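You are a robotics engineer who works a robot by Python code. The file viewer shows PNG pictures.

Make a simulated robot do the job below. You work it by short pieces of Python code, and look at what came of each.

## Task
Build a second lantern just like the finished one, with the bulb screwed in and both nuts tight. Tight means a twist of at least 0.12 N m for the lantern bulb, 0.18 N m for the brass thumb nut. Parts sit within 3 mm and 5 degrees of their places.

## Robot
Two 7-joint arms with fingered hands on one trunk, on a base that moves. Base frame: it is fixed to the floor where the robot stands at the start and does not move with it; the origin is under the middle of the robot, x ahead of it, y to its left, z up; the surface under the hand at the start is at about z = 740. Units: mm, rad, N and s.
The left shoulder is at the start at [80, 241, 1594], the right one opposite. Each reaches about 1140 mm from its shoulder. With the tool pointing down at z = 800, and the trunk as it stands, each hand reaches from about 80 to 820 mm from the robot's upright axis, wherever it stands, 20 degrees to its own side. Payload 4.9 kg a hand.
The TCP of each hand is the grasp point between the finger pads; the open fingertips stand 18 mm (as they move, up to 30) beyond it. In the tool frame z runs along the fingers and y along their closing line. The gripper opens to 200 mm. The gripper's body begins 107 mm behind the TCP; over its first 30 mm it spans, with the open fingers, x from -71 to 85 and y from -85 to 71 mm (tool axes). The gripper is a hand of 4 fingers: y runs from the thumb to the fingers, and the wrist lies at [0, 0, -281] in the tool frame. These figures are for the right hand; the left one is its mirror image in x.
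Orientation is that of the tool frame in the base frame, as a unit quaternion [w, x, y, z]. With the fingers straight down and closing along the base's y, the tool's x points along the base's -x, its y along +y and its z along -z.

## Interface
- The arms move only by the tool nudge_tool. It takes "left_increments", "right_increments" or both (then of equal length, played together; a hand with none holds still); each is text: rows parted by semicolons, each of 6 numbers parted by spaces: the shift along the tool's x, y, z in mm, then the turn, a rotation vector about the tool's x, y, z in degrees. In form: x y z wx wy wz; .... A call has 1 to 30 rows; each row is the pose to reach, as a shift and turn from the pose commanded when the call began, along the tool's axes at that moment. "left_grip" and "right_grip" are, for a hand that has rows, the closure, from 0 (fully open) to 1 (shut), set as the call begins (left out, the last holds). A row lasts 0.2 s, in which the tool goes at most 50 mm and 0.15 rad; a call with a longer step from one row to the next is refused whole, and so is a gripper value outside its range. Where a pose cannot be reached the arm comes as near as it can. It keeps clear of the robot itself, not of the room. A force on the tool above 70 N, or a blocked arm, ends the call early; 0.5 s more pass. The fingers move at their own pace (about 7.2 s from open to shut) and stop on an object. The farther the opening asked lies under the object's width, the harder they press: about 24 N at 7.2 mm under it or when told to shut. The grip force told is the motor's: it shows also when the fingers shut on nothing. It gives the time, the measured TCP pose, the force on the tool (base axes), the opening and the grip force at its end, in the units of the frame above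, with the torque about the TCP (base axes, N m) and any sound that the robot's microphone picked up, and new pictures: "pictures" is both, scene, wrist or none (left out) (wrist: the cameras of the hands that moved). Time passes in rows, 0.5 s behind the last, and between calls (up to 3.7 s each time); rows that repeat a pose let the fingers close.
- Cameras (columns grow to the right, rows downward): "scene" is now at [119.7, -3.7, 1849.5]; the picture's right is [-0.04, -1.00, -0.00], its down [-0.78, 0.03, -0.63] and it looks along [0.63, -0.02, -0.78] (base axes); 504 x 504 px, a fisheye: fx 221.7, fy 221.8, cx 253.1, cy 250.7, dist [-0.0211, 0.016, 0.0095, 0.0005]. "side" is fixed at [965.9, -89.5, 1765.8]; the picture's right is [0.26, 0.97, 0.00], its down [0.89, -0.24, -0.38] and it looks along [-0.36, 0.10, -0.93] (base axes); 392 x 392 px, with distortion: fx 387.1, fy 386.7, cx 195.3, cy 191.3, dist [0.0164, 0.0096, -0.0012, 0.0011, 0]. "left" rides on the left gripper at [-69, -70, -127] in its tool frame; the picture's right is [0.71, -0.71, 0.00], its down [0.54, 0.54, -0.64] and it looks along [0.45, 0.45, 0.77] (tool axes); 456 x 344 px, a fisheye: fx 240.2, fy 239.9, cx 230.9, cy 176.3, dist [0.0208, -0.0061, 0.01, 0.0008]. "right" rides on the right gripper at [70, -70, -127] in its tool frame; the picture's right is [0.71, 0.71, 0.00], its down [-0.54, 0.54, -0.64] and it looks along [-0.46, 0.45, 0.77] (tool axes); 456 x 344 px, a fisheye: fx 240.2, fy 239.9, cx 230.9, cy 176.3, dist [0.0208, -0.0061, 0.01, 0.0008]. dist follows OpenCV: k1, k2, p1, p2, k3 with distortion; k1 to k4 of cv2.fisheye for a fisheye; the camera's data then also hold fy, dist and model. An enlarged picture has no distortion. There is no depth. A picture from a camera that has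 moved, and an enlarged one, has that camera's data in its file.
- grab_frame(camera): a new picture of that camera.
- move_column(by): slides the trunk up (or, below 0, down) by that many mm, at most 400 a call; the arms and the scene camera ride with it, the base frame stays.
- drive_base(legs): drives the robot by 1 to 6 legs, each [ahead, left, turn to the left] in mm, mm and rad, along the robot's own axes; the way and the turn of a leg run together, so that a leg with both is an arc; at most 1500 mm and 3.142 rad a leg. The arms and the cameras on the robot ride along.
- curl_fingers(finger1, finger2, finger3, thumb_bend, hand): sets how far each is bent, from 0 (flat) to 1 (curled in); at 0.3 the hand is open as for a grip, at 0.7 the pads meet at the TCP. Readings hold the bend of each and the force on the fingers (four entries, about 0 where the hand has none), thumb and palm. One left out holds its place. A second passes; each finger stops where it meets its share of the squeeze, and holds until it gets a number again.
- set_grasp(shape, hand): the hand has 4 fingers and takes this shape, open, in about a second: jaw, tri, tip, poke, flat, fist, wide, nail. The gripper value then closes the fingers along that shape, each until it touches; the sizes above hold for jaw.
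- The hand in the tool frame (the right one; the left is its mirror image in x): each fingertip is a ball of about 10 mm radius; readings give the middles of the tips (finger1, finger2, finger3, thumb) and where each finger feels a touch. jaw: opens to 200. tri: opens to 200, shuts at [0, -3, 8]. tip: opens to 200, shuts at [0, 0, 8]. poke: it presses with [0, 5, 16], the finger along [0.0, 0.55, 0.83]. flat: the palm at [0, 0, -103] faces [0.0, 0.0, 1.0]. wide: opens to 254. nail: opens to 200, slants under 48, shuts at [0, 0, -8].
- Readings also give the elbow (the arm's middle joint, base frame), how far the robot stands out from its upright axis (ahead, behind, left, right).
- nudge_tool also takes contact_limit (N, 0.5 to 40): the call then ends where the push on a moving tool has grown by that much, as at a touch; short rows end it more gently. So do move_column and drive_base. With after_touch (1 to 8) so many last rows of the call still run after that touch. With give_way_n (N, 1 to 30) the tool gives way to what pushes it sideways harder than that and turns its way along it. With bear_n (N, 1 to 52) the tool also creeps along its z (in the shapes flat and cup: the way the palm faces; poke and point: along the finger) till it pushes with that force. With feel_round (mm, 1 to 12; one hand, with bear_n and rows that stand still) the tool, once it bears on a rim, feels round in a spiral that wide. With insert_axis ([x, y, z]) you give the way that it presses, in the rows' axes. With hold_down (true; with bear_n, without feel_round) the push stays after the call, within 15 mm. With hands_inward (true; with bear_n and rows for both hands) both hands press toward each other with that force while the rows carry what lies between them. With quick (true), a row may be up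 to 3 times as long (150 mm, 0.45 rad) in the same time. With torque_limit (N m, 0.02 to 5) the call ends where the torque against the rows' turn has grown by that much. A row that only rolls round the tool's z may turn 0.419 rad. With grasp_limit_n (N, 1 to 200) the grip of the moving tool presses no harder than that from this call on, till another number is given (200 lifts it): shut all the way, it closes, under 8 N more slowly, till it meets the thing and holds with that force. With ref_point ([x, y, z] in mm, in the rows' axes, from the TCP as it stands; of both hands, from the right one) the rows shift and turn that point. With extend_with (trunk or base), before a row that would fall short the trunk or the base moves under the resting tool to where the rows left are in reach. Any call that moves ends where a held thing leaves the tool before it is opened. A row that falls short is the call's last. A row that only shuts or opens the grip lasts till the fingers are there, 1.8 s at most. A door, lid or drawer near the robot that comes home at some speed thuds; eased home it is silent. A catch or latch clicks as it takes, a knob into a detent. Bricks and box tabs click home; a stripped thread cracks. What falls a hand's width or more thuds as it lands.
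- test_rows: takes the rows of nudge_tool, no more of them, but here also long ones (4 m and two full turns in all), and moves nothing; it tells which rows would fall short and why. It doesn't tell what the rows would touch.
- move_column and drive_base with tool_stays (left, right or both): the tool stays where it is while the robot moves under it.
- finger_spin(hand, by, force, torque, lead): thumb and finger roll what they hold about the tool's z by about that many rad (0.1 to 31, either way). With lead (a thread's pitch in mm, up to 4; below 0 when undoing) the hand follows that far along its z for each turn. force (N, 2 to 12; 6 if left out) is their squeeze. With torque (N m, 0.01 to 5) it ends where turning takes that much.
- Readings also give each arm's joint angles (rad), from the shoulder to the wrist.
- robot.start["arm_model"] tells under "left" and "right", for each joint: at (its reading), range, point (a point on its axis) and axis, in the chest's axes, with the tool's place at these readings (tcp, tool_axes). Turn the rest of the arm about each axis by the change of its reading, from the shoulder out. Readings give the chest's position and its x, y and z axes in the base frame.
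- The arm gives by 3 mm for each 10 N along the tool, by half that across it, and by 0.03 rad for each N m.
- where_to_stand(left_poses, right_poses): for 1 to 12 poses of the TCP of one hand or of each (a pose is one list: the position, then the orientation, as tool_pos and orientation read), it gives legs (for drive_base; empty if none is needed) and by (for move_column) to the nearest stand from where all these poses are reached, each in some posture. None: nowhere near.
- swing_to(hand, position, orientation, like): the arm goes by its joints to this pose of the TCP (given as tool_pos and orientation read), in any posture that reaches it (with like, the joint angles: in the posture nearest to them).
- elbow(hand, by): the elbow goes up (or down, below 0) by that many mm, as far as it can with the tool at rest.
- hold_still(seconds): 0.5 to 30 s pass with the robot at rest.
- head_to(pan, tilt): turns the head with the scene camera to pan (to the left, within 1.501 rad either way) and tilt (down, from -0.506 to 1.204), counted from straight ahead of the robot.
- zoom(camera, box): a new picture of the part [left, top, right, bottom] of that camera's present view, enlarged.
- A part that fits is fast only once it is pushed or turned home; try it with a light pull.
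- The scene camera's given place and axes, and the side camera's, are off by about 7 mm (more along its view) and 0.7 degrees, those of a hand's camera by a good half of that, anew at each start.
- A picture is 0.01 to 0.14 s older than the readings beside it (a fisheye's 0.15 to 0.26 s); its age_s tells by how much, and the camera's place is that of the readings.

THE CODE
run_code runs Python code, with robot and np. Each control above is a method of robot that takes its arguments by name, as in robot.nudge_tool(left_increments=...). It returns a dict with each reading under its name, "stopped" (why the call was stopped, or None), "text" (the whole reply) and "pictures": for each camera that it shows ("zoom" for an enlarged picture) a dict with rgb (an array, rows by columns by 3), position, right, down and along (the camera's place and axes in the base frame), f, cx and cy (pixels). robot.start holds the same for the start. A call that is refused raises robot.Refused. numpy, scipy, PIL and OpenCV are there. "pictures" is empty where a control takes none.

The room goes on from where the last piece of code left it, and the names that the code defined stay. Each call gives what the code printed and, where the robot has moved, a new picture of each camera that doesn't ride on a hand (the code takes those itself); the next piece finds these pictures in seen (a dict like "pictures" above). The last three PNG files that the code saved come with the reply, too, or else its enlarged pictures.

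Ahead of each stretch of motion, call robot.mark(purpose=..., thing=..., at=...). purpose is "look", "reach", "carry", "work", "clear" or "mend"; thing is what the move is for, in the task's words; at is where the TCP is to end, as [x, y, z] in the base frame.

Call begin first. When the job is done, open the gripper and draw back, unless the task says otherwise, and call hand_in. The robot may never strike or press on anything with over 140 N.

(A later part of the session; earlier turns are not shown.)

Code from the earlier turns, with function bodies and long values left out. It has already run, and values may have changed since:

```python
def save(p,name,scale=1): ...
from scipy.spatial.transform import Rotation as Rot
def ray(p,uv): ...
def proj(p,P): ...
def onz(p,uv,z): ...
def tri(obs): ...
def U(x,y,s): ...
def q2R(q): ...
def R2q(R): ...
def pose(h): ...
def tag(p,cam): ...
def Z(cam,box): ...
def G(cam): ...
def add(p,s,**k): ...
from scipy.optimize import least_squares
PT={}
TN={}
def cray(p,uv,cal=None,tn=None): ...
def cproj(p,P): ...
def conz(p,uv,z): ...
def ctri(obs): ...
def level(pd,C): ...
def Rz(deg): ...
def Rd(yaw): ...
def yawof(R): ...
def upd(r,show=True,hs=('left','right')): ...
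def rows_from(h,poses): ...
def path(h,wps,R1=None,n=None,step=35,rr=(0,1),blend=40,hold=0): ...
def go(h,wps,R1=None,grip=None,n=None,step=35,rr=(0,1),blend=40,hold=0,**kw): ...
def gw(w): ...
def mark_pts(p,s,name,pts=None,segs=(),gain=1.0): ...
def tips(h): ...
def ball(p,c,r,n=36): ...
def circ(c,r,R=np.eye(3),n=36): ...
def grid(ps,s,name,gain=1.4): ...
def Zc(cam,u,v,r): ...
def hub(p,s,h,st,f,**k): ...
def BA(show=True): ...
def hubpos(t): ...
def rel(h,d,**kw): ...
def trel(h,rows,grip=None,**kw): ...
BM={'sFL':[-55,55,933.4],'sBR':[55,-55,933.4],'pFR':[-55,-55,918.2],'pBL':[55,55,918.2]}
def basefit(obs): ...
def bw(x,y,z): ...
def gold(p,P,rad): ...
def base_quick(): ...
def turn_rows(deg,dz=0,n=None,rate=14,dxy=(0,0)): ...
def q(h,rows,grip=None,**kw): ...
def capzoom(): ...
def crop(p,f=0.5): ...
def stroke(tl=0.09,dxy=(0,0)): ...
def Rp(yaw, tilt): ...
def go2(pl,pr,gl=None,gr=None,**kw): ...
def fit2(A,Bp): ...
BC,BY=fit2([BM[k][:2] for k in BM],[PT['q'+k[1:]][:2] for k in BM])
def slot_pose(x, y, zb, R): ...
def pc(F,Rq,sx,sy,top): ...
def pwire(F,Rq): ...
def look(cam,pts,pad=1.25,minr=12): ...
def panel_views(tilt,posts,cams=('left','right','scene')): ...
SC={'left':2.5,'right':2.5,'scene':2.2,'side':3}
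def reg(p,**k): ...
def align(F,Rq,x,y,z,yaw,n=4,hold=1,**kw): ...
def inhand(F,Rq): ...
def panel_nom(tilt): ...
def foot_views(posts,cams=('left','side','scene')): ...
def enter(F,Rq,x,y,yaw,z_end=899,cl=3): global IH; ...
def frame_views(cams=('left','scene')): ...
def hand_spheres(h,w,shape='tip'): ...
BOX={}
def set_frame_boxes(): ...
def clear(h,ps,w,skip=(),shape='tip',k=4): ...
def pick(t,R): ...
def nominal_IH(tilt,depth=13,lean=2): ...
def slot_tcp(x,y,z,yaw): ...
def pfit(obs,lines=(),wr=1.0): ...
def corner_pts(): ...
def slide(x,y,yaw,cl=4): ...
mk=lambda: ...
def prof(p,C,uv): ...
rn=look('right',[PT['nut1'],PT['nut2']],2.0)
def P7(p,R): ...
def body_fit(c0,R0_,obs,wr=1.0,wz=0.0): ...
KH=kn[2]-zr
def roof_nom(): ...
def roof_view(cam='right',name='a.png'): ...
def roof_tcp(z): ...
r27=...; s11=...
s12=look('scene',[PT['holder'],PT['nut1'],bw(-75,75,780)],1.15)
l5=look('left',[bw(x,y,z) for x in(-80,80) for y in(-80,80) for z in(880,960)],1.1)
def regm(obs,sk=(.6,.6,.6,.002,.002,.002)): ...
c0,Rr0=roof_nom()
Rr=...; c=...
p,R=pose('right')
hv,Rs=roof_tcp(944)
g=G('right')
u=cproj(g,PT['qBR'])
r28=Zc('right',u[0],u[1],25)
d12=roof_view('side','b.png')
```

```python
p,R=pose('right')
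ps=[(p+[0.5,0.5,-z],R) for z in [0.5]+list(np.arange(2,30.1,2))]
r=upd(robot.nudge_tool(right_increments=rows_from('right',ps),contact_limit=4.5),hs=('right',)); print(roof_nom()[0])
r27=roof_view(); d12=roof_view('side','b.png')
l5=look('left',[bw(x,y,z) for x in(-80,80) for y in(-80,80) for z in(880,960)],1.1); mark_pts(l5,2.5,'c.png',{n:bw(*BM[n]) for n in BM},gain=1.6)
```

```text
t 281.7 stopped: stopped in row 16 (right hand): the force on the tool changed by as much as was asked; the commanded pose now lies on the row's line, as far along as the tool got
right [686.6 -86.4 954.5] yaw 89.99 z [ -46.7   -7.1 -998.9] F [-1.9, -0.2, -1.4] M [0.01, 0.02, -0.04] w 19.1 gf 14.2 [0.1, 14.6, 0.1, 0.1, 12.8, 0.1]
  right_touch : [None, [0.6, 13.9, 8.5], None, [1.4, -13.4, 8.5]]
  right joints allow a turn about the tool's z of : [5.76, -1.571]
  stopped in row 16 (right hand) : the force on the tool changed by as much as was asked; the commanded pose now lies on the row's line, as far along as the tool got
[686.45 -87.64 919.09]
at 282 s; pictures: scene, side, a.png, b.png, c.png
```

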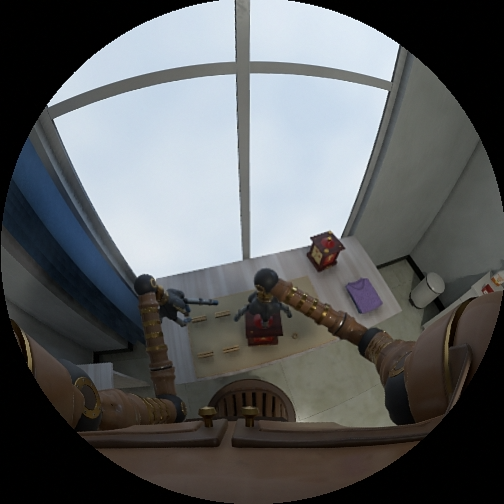

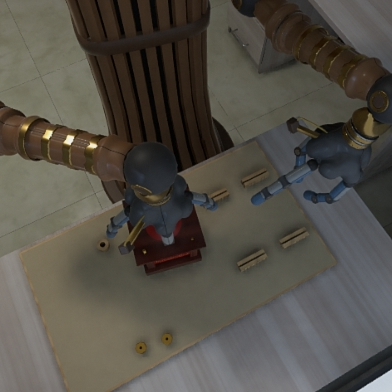

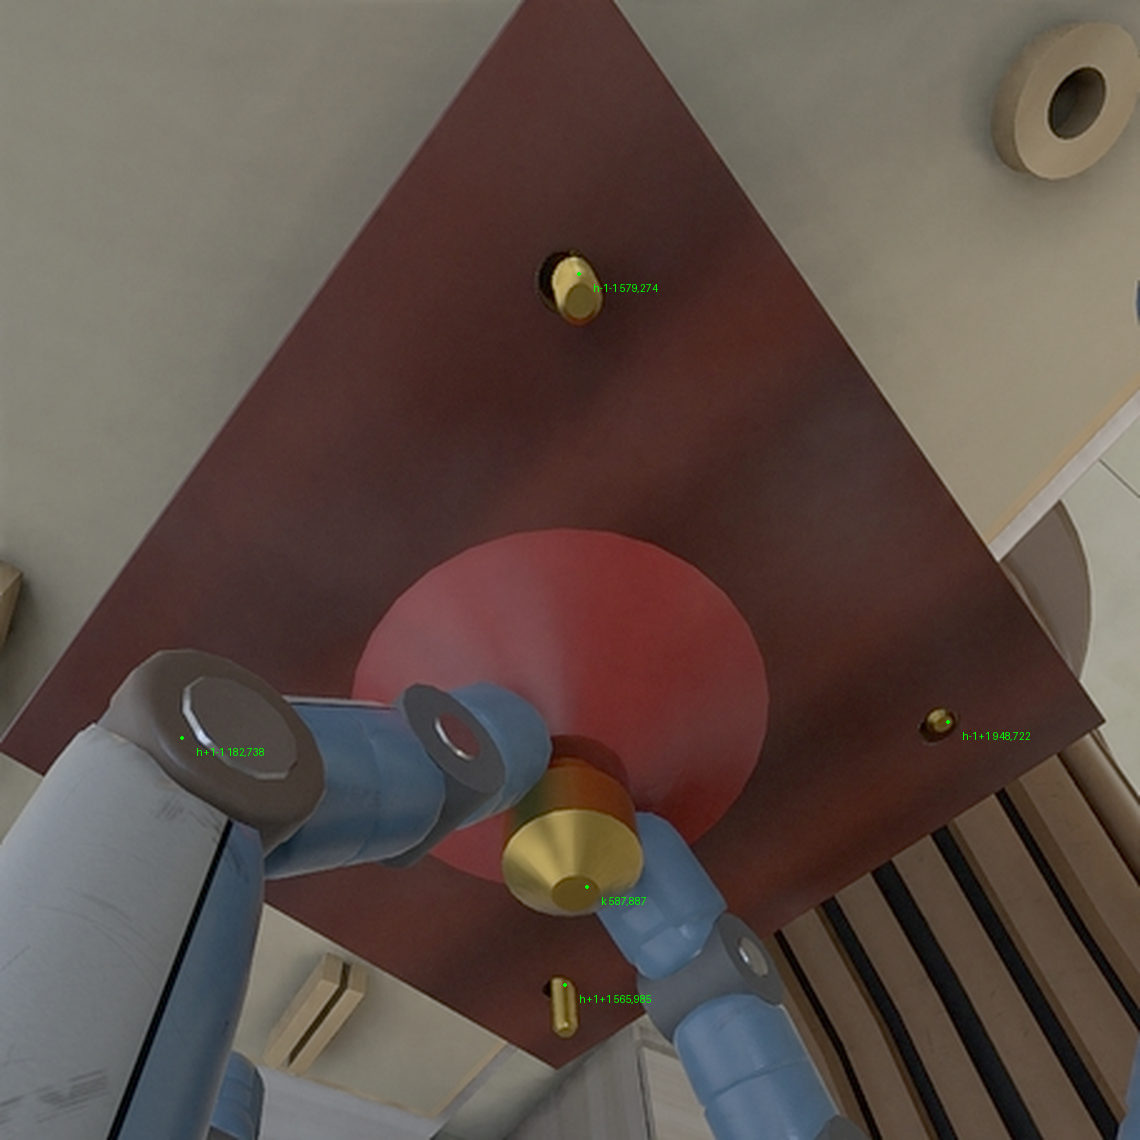

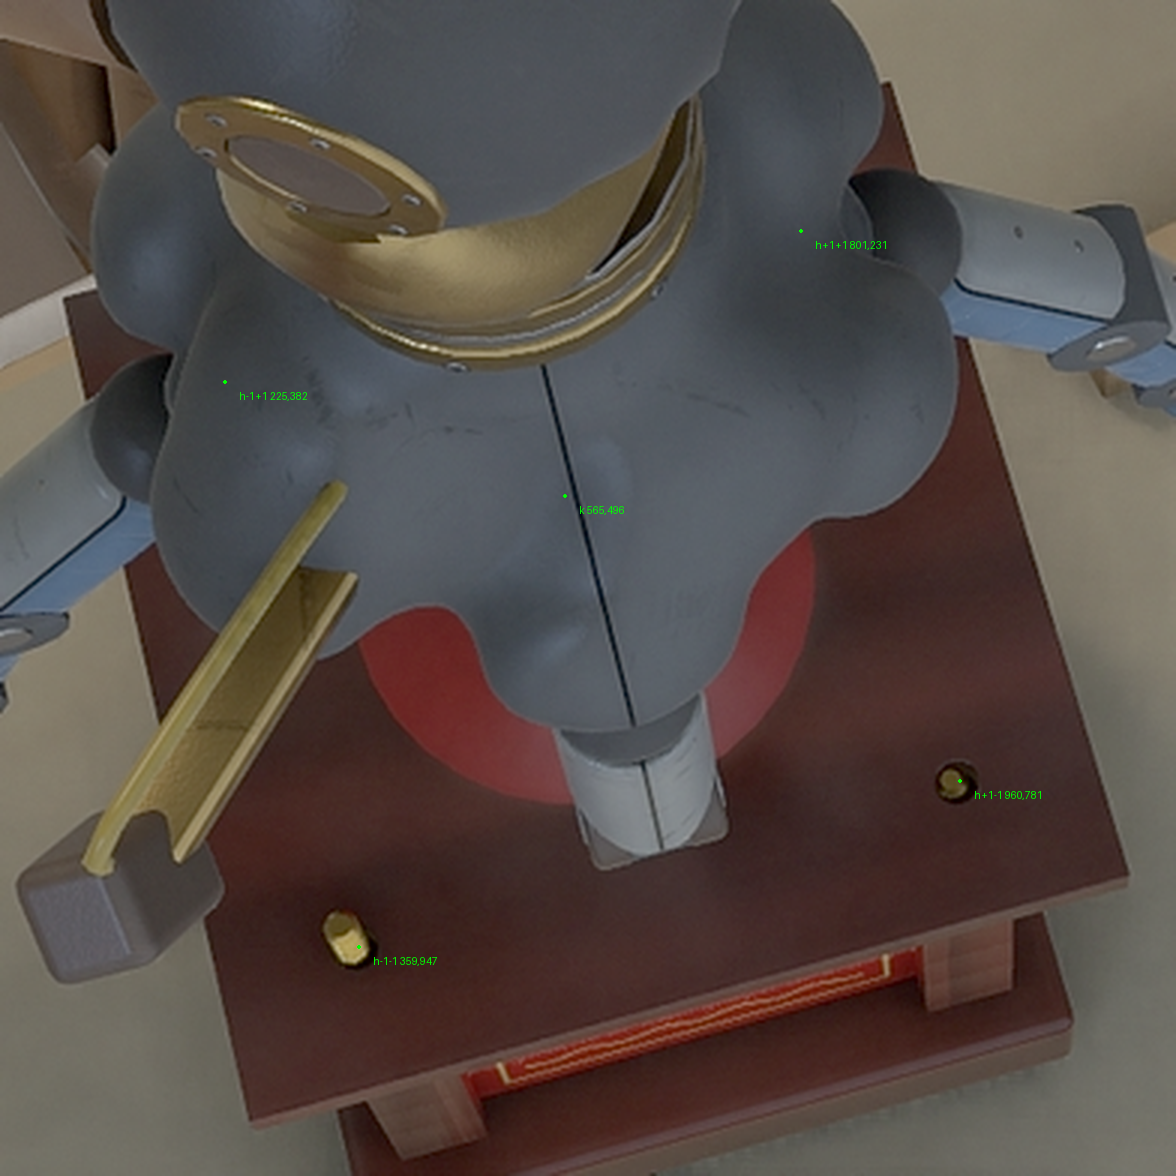

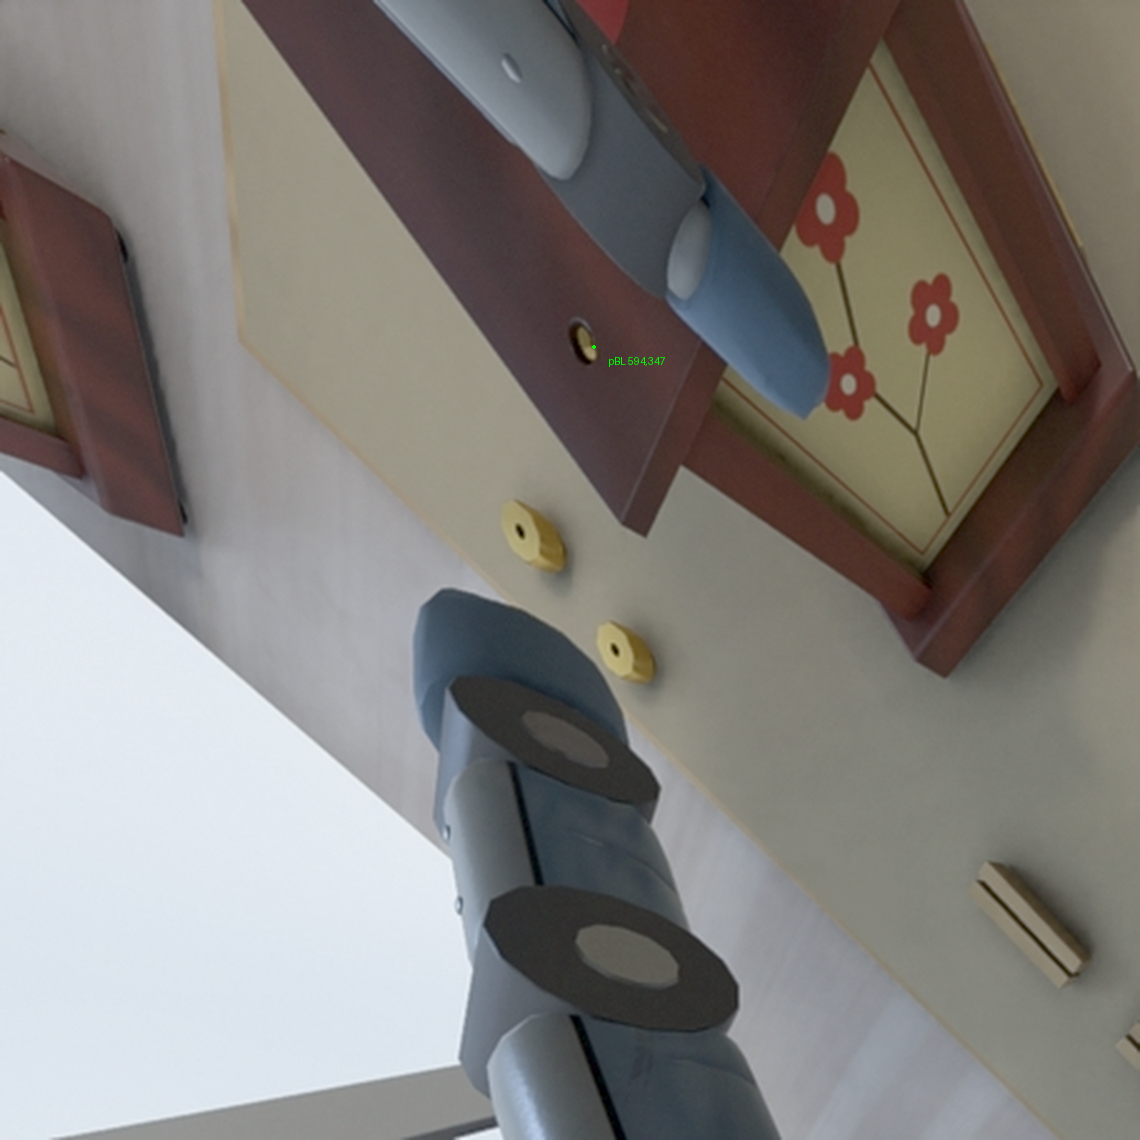

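```python
def lobes(p,s,C,uvs):
    a=[np.arctan2(*(conz(p,U(*uv,s),761.8)-conz(p,U(*C,s),761.8))[[1,0]]) for uv in uvs]
    return np.degrees(np.angle(np.exp(8j*np.array(a)).mean()))/8
lb2=lobes(rn,2,(394,297),[(407,365),(463,343),(478,292),(438,240),(372,229),(322,251),(309,300),(345,345)])
lb1=lobes(rn,2,(526,621),[(540,677),(590,660),(602,613),(564,570),(505,563),(457,585),(449,627),(485,665)])
y1=(lb1+22.5-22)%45+22; y2=(lb2+22.5-5)%45+5; print(lb1,lb2,y1,y2)
BOX['roof']=(bw(0,0,914),BY,[80,80,4.3]); BOX['knob']=(bw(0,0,942),BY+45,[12,12,24]); BOX['nut2']=(PT['nut2']-[0,0,7],0,[12,12,7])
n1=PT['nut1']; p0=pose('right')[0]
mk=lambda: path('right',[p0+[0,0,75],[n1[0]-40,n1[1],1010],[n1[0],n1[1],880],[n1[0],n1[1],785]],Rd(y1),rr=(0.15,0.8),blend=55,step=36,hold=2)
pr=mk(); clear('right',pr[2:],46); clear('right',[(np.array([n1[0],n1[1],765.5]),Rd(y1))],46)
t=robot.test_rows(right_increments=rows_from('right',pr+[(np.array([n1[0],n1[1],763]),Rd(y1))]))['text']; print(len(pr),t)
assert t.startswith('every')
robot.mark(purpose='clear',thing='lantern roof',at=list(p0+[0,0,70]))
r=q('right',[[0,0,0]],grip=gw(46))
robot.mark(purpose='reach',thing='brass thumb nut',at=[n1[0],n1[1],766])
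r=upd(robot.nudge_tool(right_increments=rows_from('right',mk())),hs=('right',))
def nut_view(C,name='a.png',extra={},rad=62,gain=1.4):
    g=G('right'); u=cproj(g,C); v=Zc('right',u[0],u[1],rad); p,R=pose('right')
    mark_pts(v,2.5,name,extra,gain=gain); print('pred',((cproj(v,C)+.5)*2.5-.5).round()); return v
r29=nut_view(n1,rad=85); V=frame_views(('side',)); r29=nut_view(n1,'b.png',rad=85)
```

```text
-2.3883253382718506 -5.698250760410539 65.11167466172814 16.801749239589462
[('knob', (6.9, 0)), ('mat', (19.5, 20)), ('nut2', (34.6, 20)), ('roof', (42.8, 0))]
[('mat', (-0.0, 0)), ('nut2', (31.8, 0)), ('roof', (85.9, 0)), ('base', (89.3, 0))]
23 every row is in reach
right fingertips at the last pose, as now bent (base frame): [[876.0, -255.0, 758.0], [906.0, -142.0, 756.0], [972.0, -45.0, 757.0], [940.0, -158.0, 757.0]]
t 283.2 [686.2 -85.7 953.3] yaw 90.0 F [0.3, -0.7, 1.1] M [0.02, 0.01, -0.05] w 46.6 [0.1, 0.1] [None, None]  []
t 288.1 stopped: None
right [ 924.3 -150.7  787.1] yaw 65.66 z [    6.1     1.6 -1000. ] F [0.2, 0.2, -0.8] M [-0.02, 0.01, 0.01] w 46.6 gf 0.1 [0.1, 0.0, 0.0, 0.0, 0.0, 0.0]
  left_mean force : [-0.23, 0.0, -0.22]
  right_mean force : [0.34, 0.2, 0.11]
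  right joints allow a turn about the tool's z of : [5.411, -0.873]
pred [565. 602.]
pred [565. 602.]
at 288 s; pictures: scene, side, a.png, b.png
```

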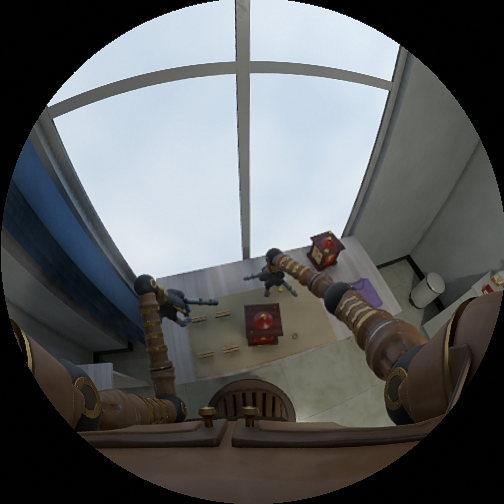

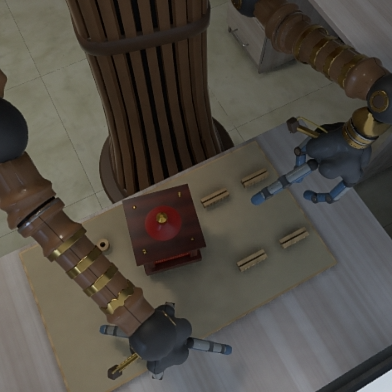

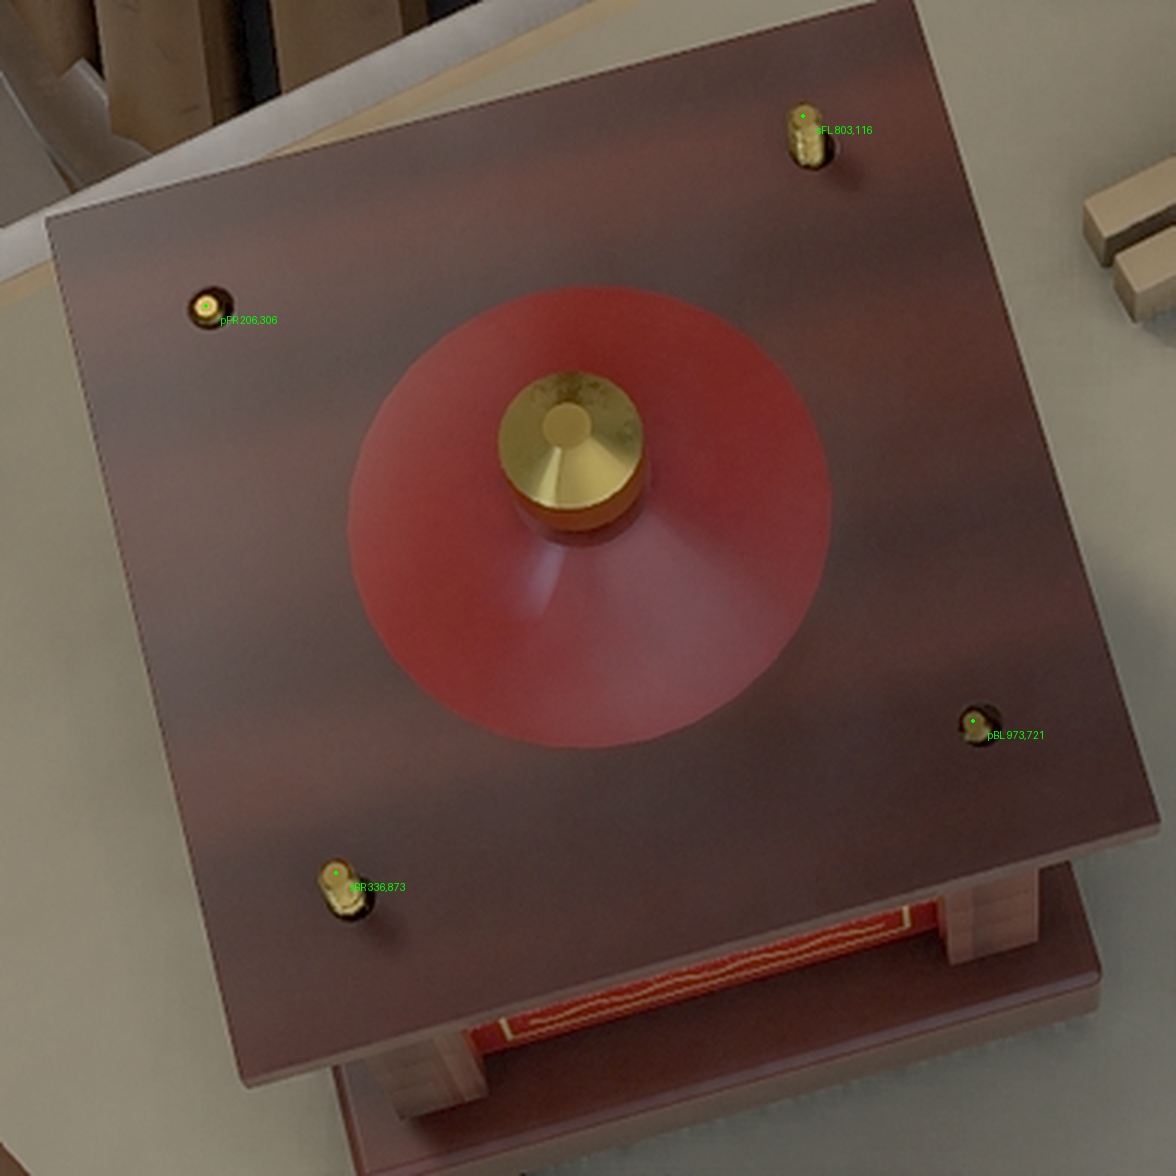

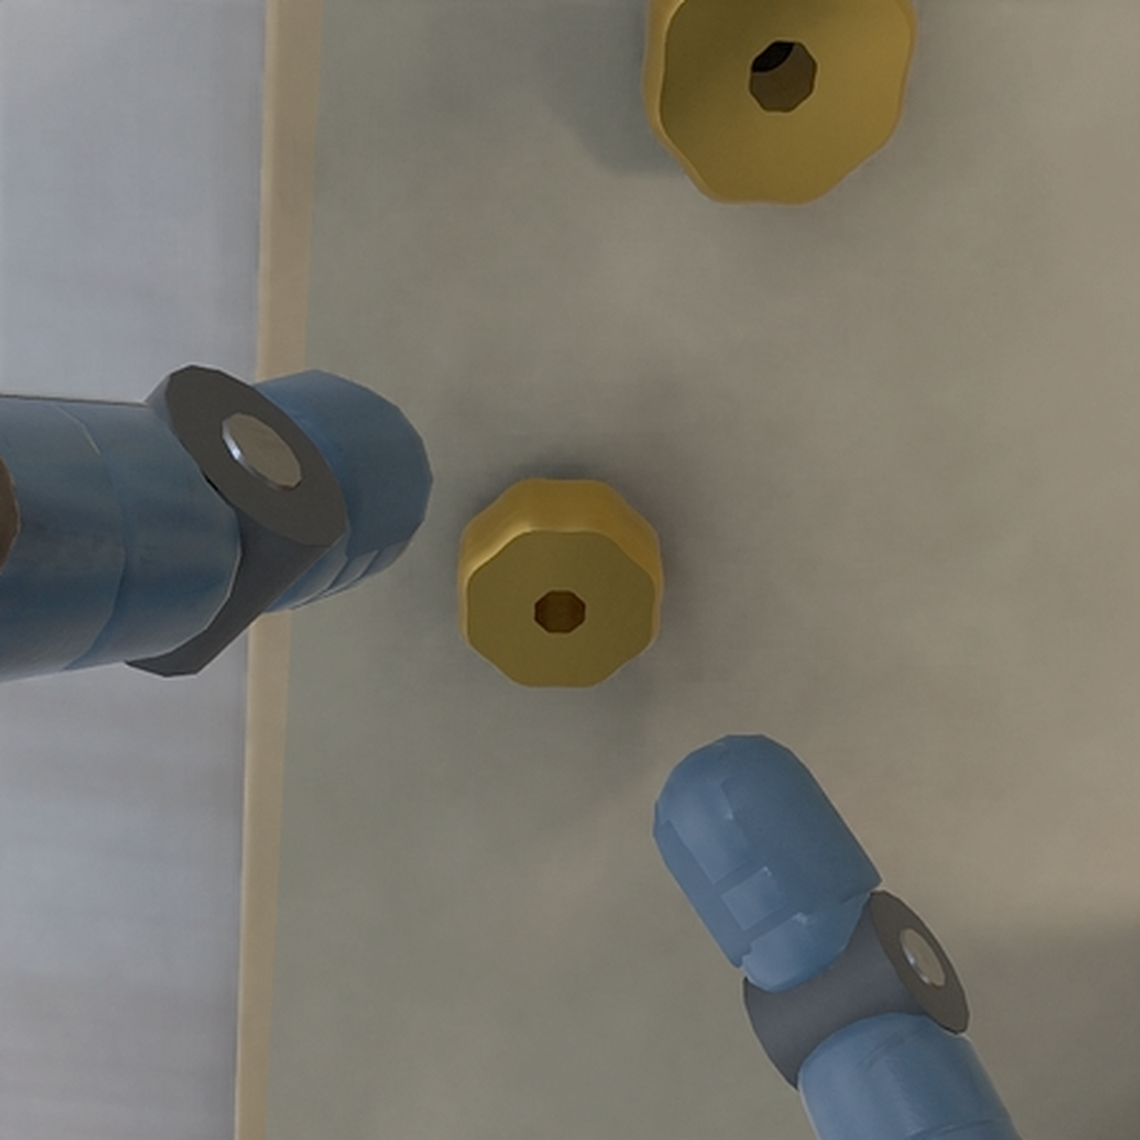

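```python
def in_tool(pic,X):
    # place of world point X in the true tool frame of that picture's hand
    h=pic['cam']; p,R=pic['poses'][h]; k=TN.get((h,pic['t']),np.zeros(6)); tc=np.array([70 if h=='right' else -70,-70,-127.])
    return tc+Rot.from_rotvec(-k[3:]).apply(R.T@(X-p)-tc-k[:3])
regm([(r29,PT['nut1'],(560,611)),(r29,PT['nut2'],(783,76))])
e=in_tool(r29,n1); print(e)
dz=e[2]-3.0
r=trel('right',[[e[0]*min(1,k/3),e[1]*min(1,k/3),dz*f] for k,f in zip(range(1,9),(.15,.35,.55,.72,.86,.95,1,1))],grip=gw(42),contact_limit=3)
r30=nut_view(n1,rad=85)
```

```text
reg right [ 1.47 -0.52  0.44  0.34  0.79 -0.26] 0.2
[-0.98  2.37 24.81]
t 290.1 stopped: stopped in row 7 (right hand): the force on the tool changed by as much as was asked; the commanded pose now lies on the row's line, as far along as the tool got
right [ 923.6 -148.3  767.9] yaw 65.66 z [    6.1     1.6 -1000. ] F [0.1, 0.7, 1.3] M [-0.05, 0.0, 0.0] w 42.5 gf 0.0 [0.0, 0.8, 0.0, 0.0, 0.9, 0.0]
  right_touch : [None, [2.0, 28.1, 19.4], None, [2.3, -31.3, 19.6]]
  right joints allow a turn about the tool's z of : [5.411, -0.873]
  stopped in row 7 (right hand) : the force on the tool changed by as much as was asked; the commanded pose now lies on the row's line, as far along as the tool got
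pred [563. 586.]
at 290 s; pictures: scene, side, a.png
```

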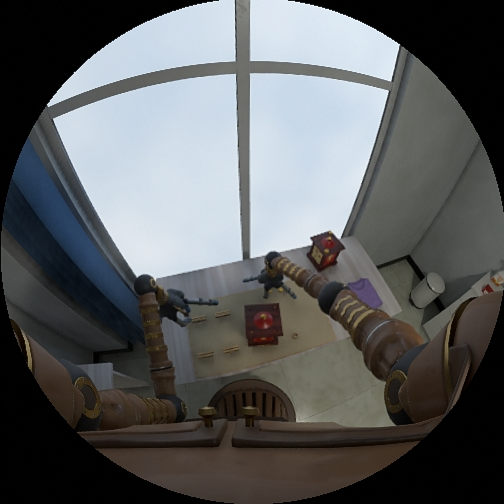

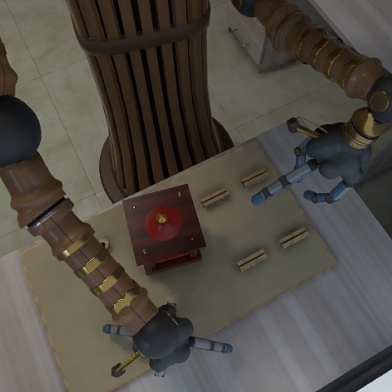

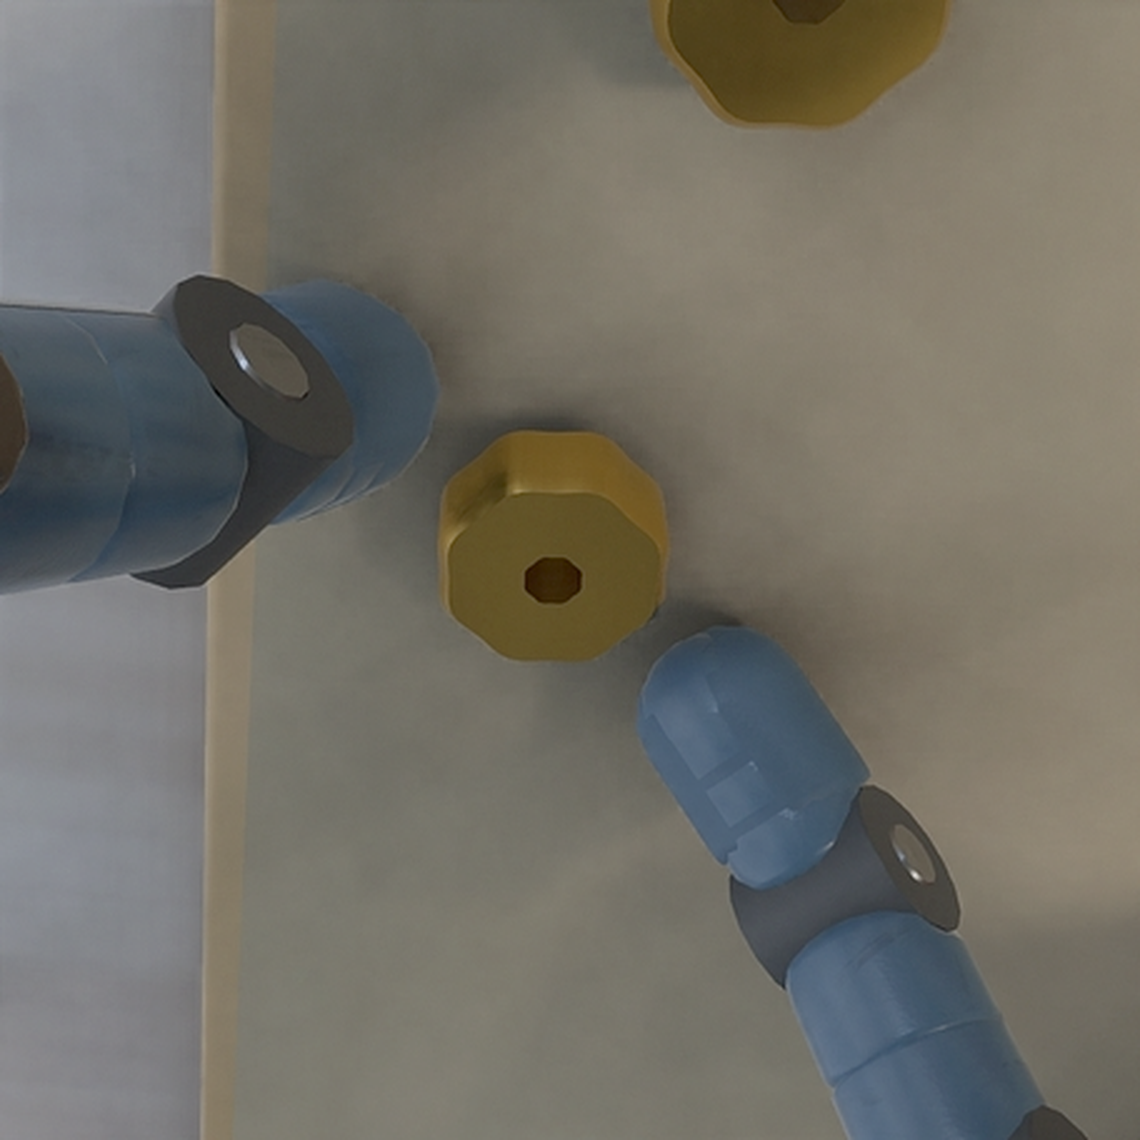

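```python
regm([(r30,PT['nut1'],(553,580))]); e=in_tool(r30,n1); print(e)
r=q('right',[[0,-0.4,0],[0,-0.8,0],[0,-0.8,0],[0,-0.8,0],[0,-0.8,0],[0,-0.8,0]],grip=1,grasp_limit_n=8); print(r['right_fingertips'],r['right_finger forces'],r['right_finger_force'])
r31=nut_view(n1,rad=85)
```

```text
reg right [ 0.48  1.37 -0.51 -0.71  0.1  -0.41] 0.3
[ 1.63 -0.8   6.43]
t 292.8 [ 923.7 -148.6  768. ] yaw 65.7 F [0.1, -1.4, 2.2] M [0.01, -0.03, -0.02] w 23.3 [4.2, 5.4] [[1.1, 14.5, 9.2], [2.6, -15.2, 12.0]]  []
[[123.5, -0.2, 2.7], [0.1, 21.6, 8.6], [-121.8, -0.4, 3.3], [0.0, -20.0, 8.6]] [0.0, 4.2, 0.1, 0.0, 5.4, 0.0] 5.1
pred [562. 587.]
at 293 s; pictures: scene, side, a.png
```

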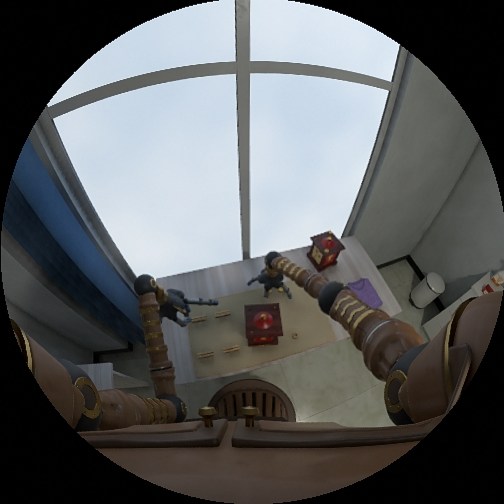

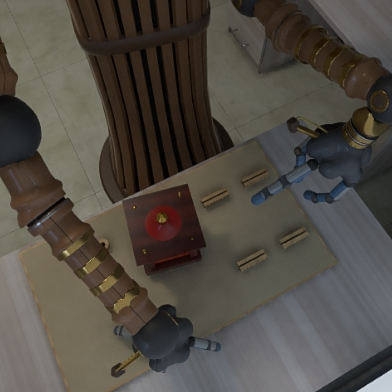

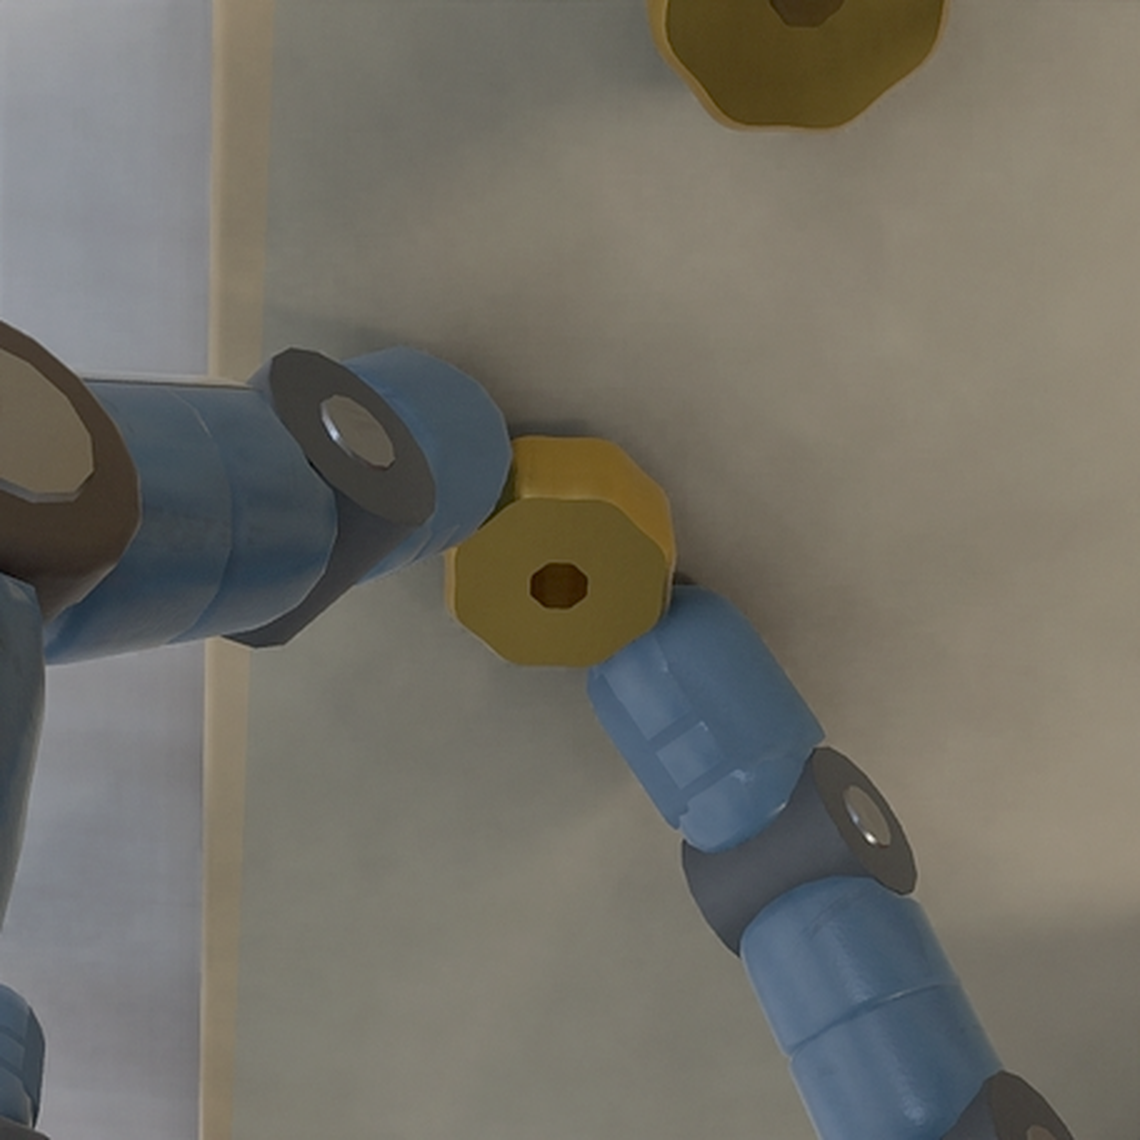

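```python
robot.mark(purpose='carry',thing='brass thumb nut',at=list(PT['qBR']+[0,0,15]))
r=rel('right',[0,0,30],n=7); print(r['right_fingertips'])
p,R=pose('right'); r32=nut_view(p+R@[0,0,6],rad=55)
ln=look('left',[p+[30,30,-40],p+[-30,-30,20]],1.2); mark_pts(ln,2.5,'b.png',{},gain=1.4)
```

```text
t 294.5 stopped: None
right [ 922.8 -147.8  798. ] yaw 65.66 z [    6.1     1.6 -1000. ] F [-0.5, -0.3, -0.2] M [0.01, -0.01, 0.02] w 22.8 gf 3.5 [0.0, 2.9, 0.2, 0.0, 2.8, 0.0]
  right_touch : [None, [0.9, 14.0, 8.1], None, [1.5, -12.5, 8.2]]
  right joints allow a turn about the tool's z of : [5.411, -0.873]
[[128.6, -0.1, 0.7], [0.1, 21.6, 8.6], [-127.9, 0.4, -0.1], [0.0, -20.0, 8.6]]
pred [567. 585.]
at 295 s; pictures: scene, side, a.png, b.png
```

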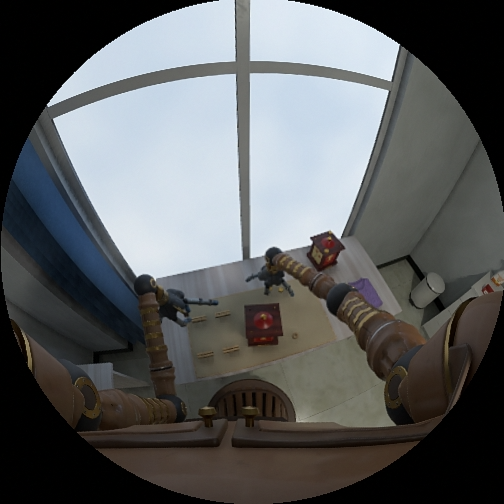

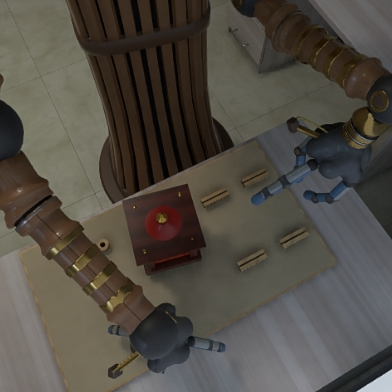

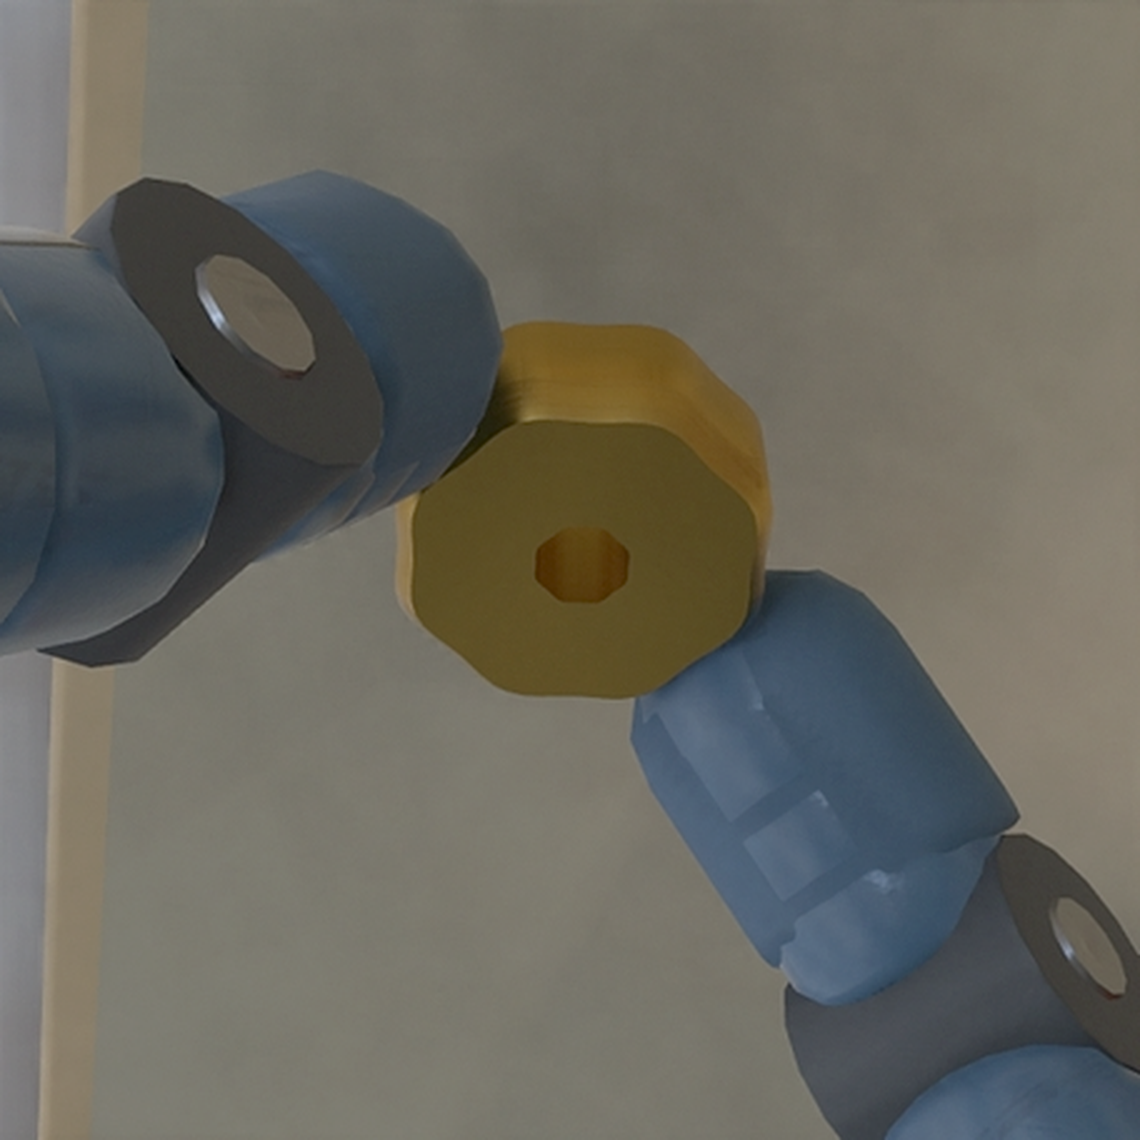

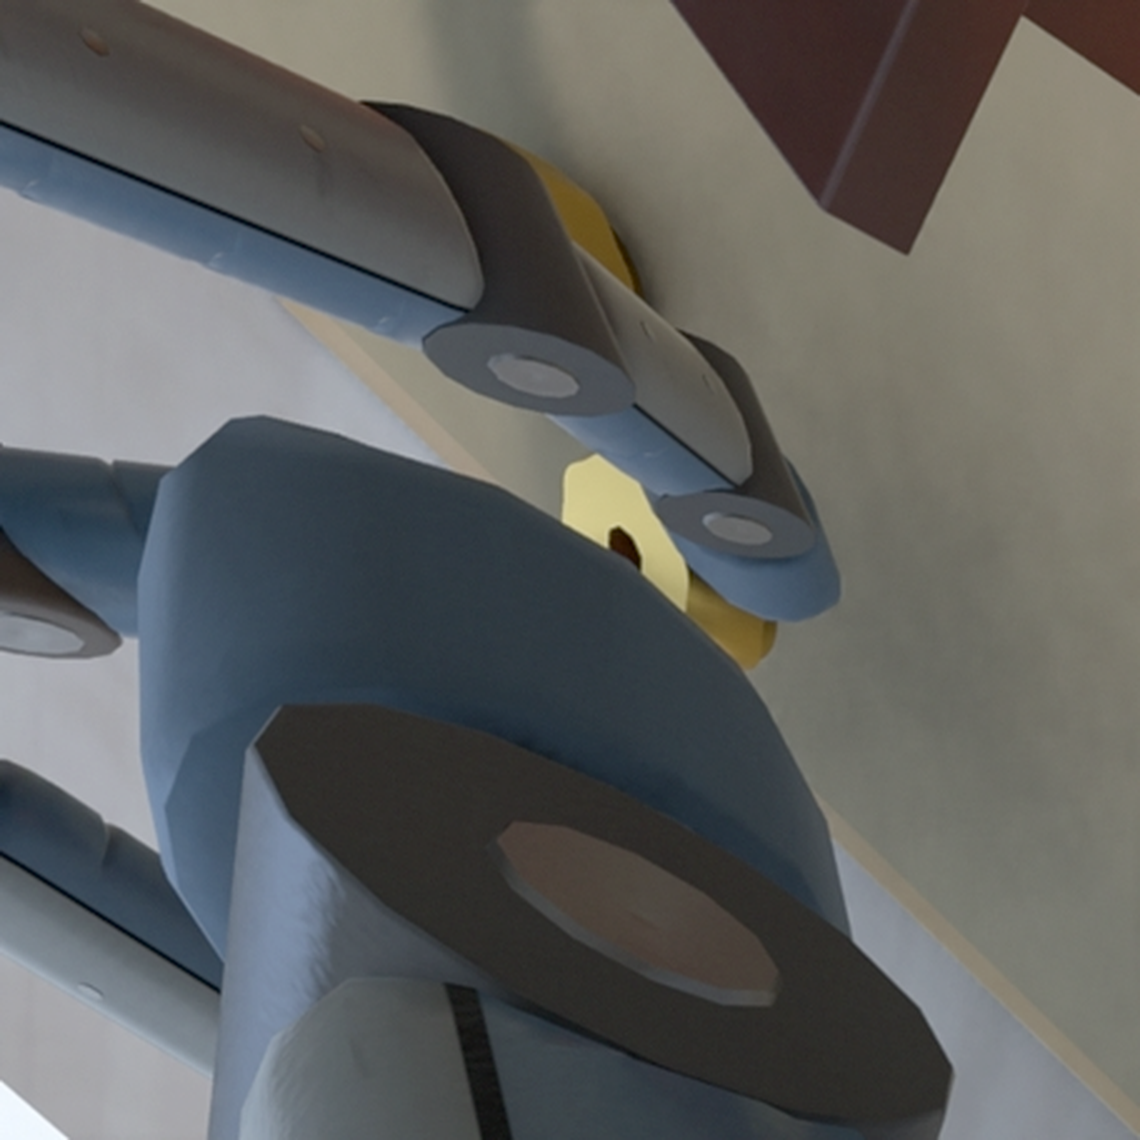

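```python
d=V['side']
rc,rR=body_fit(bw(0,0,918.3),Rz(BY),[(d,(-55,-55,0),(210,307)),(d,(55,55,0),(980,724)),(d,(-80,-80,0),(45,217)),(d,(80,80,0),(1161,820)),(d,(80,-80,0),(242,1080)),(d,(0,0,KH),(566,425))],wr=10,wz=10); print(rc,np.degrees(Rot.from_matrix(rR).as_rotvec()))
for a in(-1,1):
    for b_ in(-1,1): PT['R'+'FB'[a>0]+'RL'[b_>0]]=rc+rR@[80*a,80*b_,0]
PT['K']=rc+rR@[0,0,KH]
REF=['RFL','RFR','RBL','RBR','K','qFL','qBR','qFR','qBL','holder']
X,res=ctri([(r32,U(582,565,2.5)),(ln,U(625,548,2.5))]); print(in_tool(r32,X),res)
NH=in_tool(r32,conz(r32,U(582,565,2.5),pose('right')[0][2]-5.5)); print(NH)
YS=BY+22; Rs=Rd(YS); hv=PT['qBR']+[0,0,15+7]-Rs@NH; p0=pose('right')[0]
pr=path('right',[[p0[0]-10,p0[1],995],[hv[0],hv[1],995],hv],Rs,rr=(0.1,0.85),blend=60,step=30,hold=2); clear('right',pr,23)
r=upd(robot.nudge_tool(right_increments=rows_from('right',pr)),hs=('right',))
def stud_views(S):
    p,R=pose('right'); v=nut_view(p+R@[0,0,20],'a.png',{k:PT[k] for k in REF},rad=110)
    lv=look('left',[S+[25,25,-30],S+[-25,-25,35]],1.3); mark_pts(lv,2.5,'b.png',{k:PT[k] for k in REF},gain=1.4)
    sv=look('scene',[S+[25,25,-30],S+[-25,-25,35]],1.3); mark_pts(sv,2.2,'c.png',{k:PT[k] for k in REF},gain=1.4)
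    return v,lv,sv
v,lv,sv=stud_views(PT['qBR'])
```

```text
res [ 0.5  0.3 -0.1 -0.5 -0.5  0.1  0.2  0.2 -0.4 -0.2  0.3 -0.1  0.   0.
 -0. ]
[686.   -88.25 918.3 ] [0.  0.  0.3]
[2.52 1.04 7.5 ] [1.49, 1.49]
[ 2.19 -0.77  5.5 ]
[('knob', (11.8, 18)), ('pinsBR', (15.3, 18)), ('roof', (22.8, 18)), ('back', (31.3, 18))]
t 298.8 stopped: None
right [ 741.5 -142.   959.5] yaw 21.90 z [   -3.5    -2.7 -1000. ] F [-0.7, 0.0, -1.0] M [-0.02, 0.03, 0.0] w 23.7 gf 3.6 [0.0, 2.8, 0.0, 0.0, 2.6, 0.0]
  left_mean force : [-0.02, 0.15, 0.15]
  right_mean force : [0.03, 0.17, -0.37]
  right_touch : [None, [1.0, 15.0, 7.6], None, [3.0, -13.1, 7.7]]
  right joints allow a turn about the tool's z of : [4.712, -2.618]
pred [561. 610.]
Traceback (most recent call last):
  File "code81", line 17, in <module>
    v,lv,sv=stud_views(PT['qBR'])
            ~~~~~~~~~~^^^^^^^^^^^
  File "code81", line 14, in stud_views
    lv=look('left',[S+[25,25,-30],S+[-25,-25,35]],1.3); mark_pts(lv,2.5,'b.png',{k:PT[k] for k in REF},gain=1.4)
  File "code36", line 14, in look
    return Z(cam,[max(0,c[0]-r),max(0,c[1]-r),min(W,c[0]+r),min(H,c[1]+r)])
  File "code6", line 12, in Z
    return tag(robot.zoom(camera=cam,box=[int(round(b)) for b in box])['pictures']['zoom'],cam)
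               ~~~~~~~~~~^^^^^^^^^^^^^^^^^^^^^^^^^^^^^^^^^^^^^^^^^^^^^
Refused: -48 is not a number from 0 to 344
at 299 s; pictures: scene, side, a.png
```

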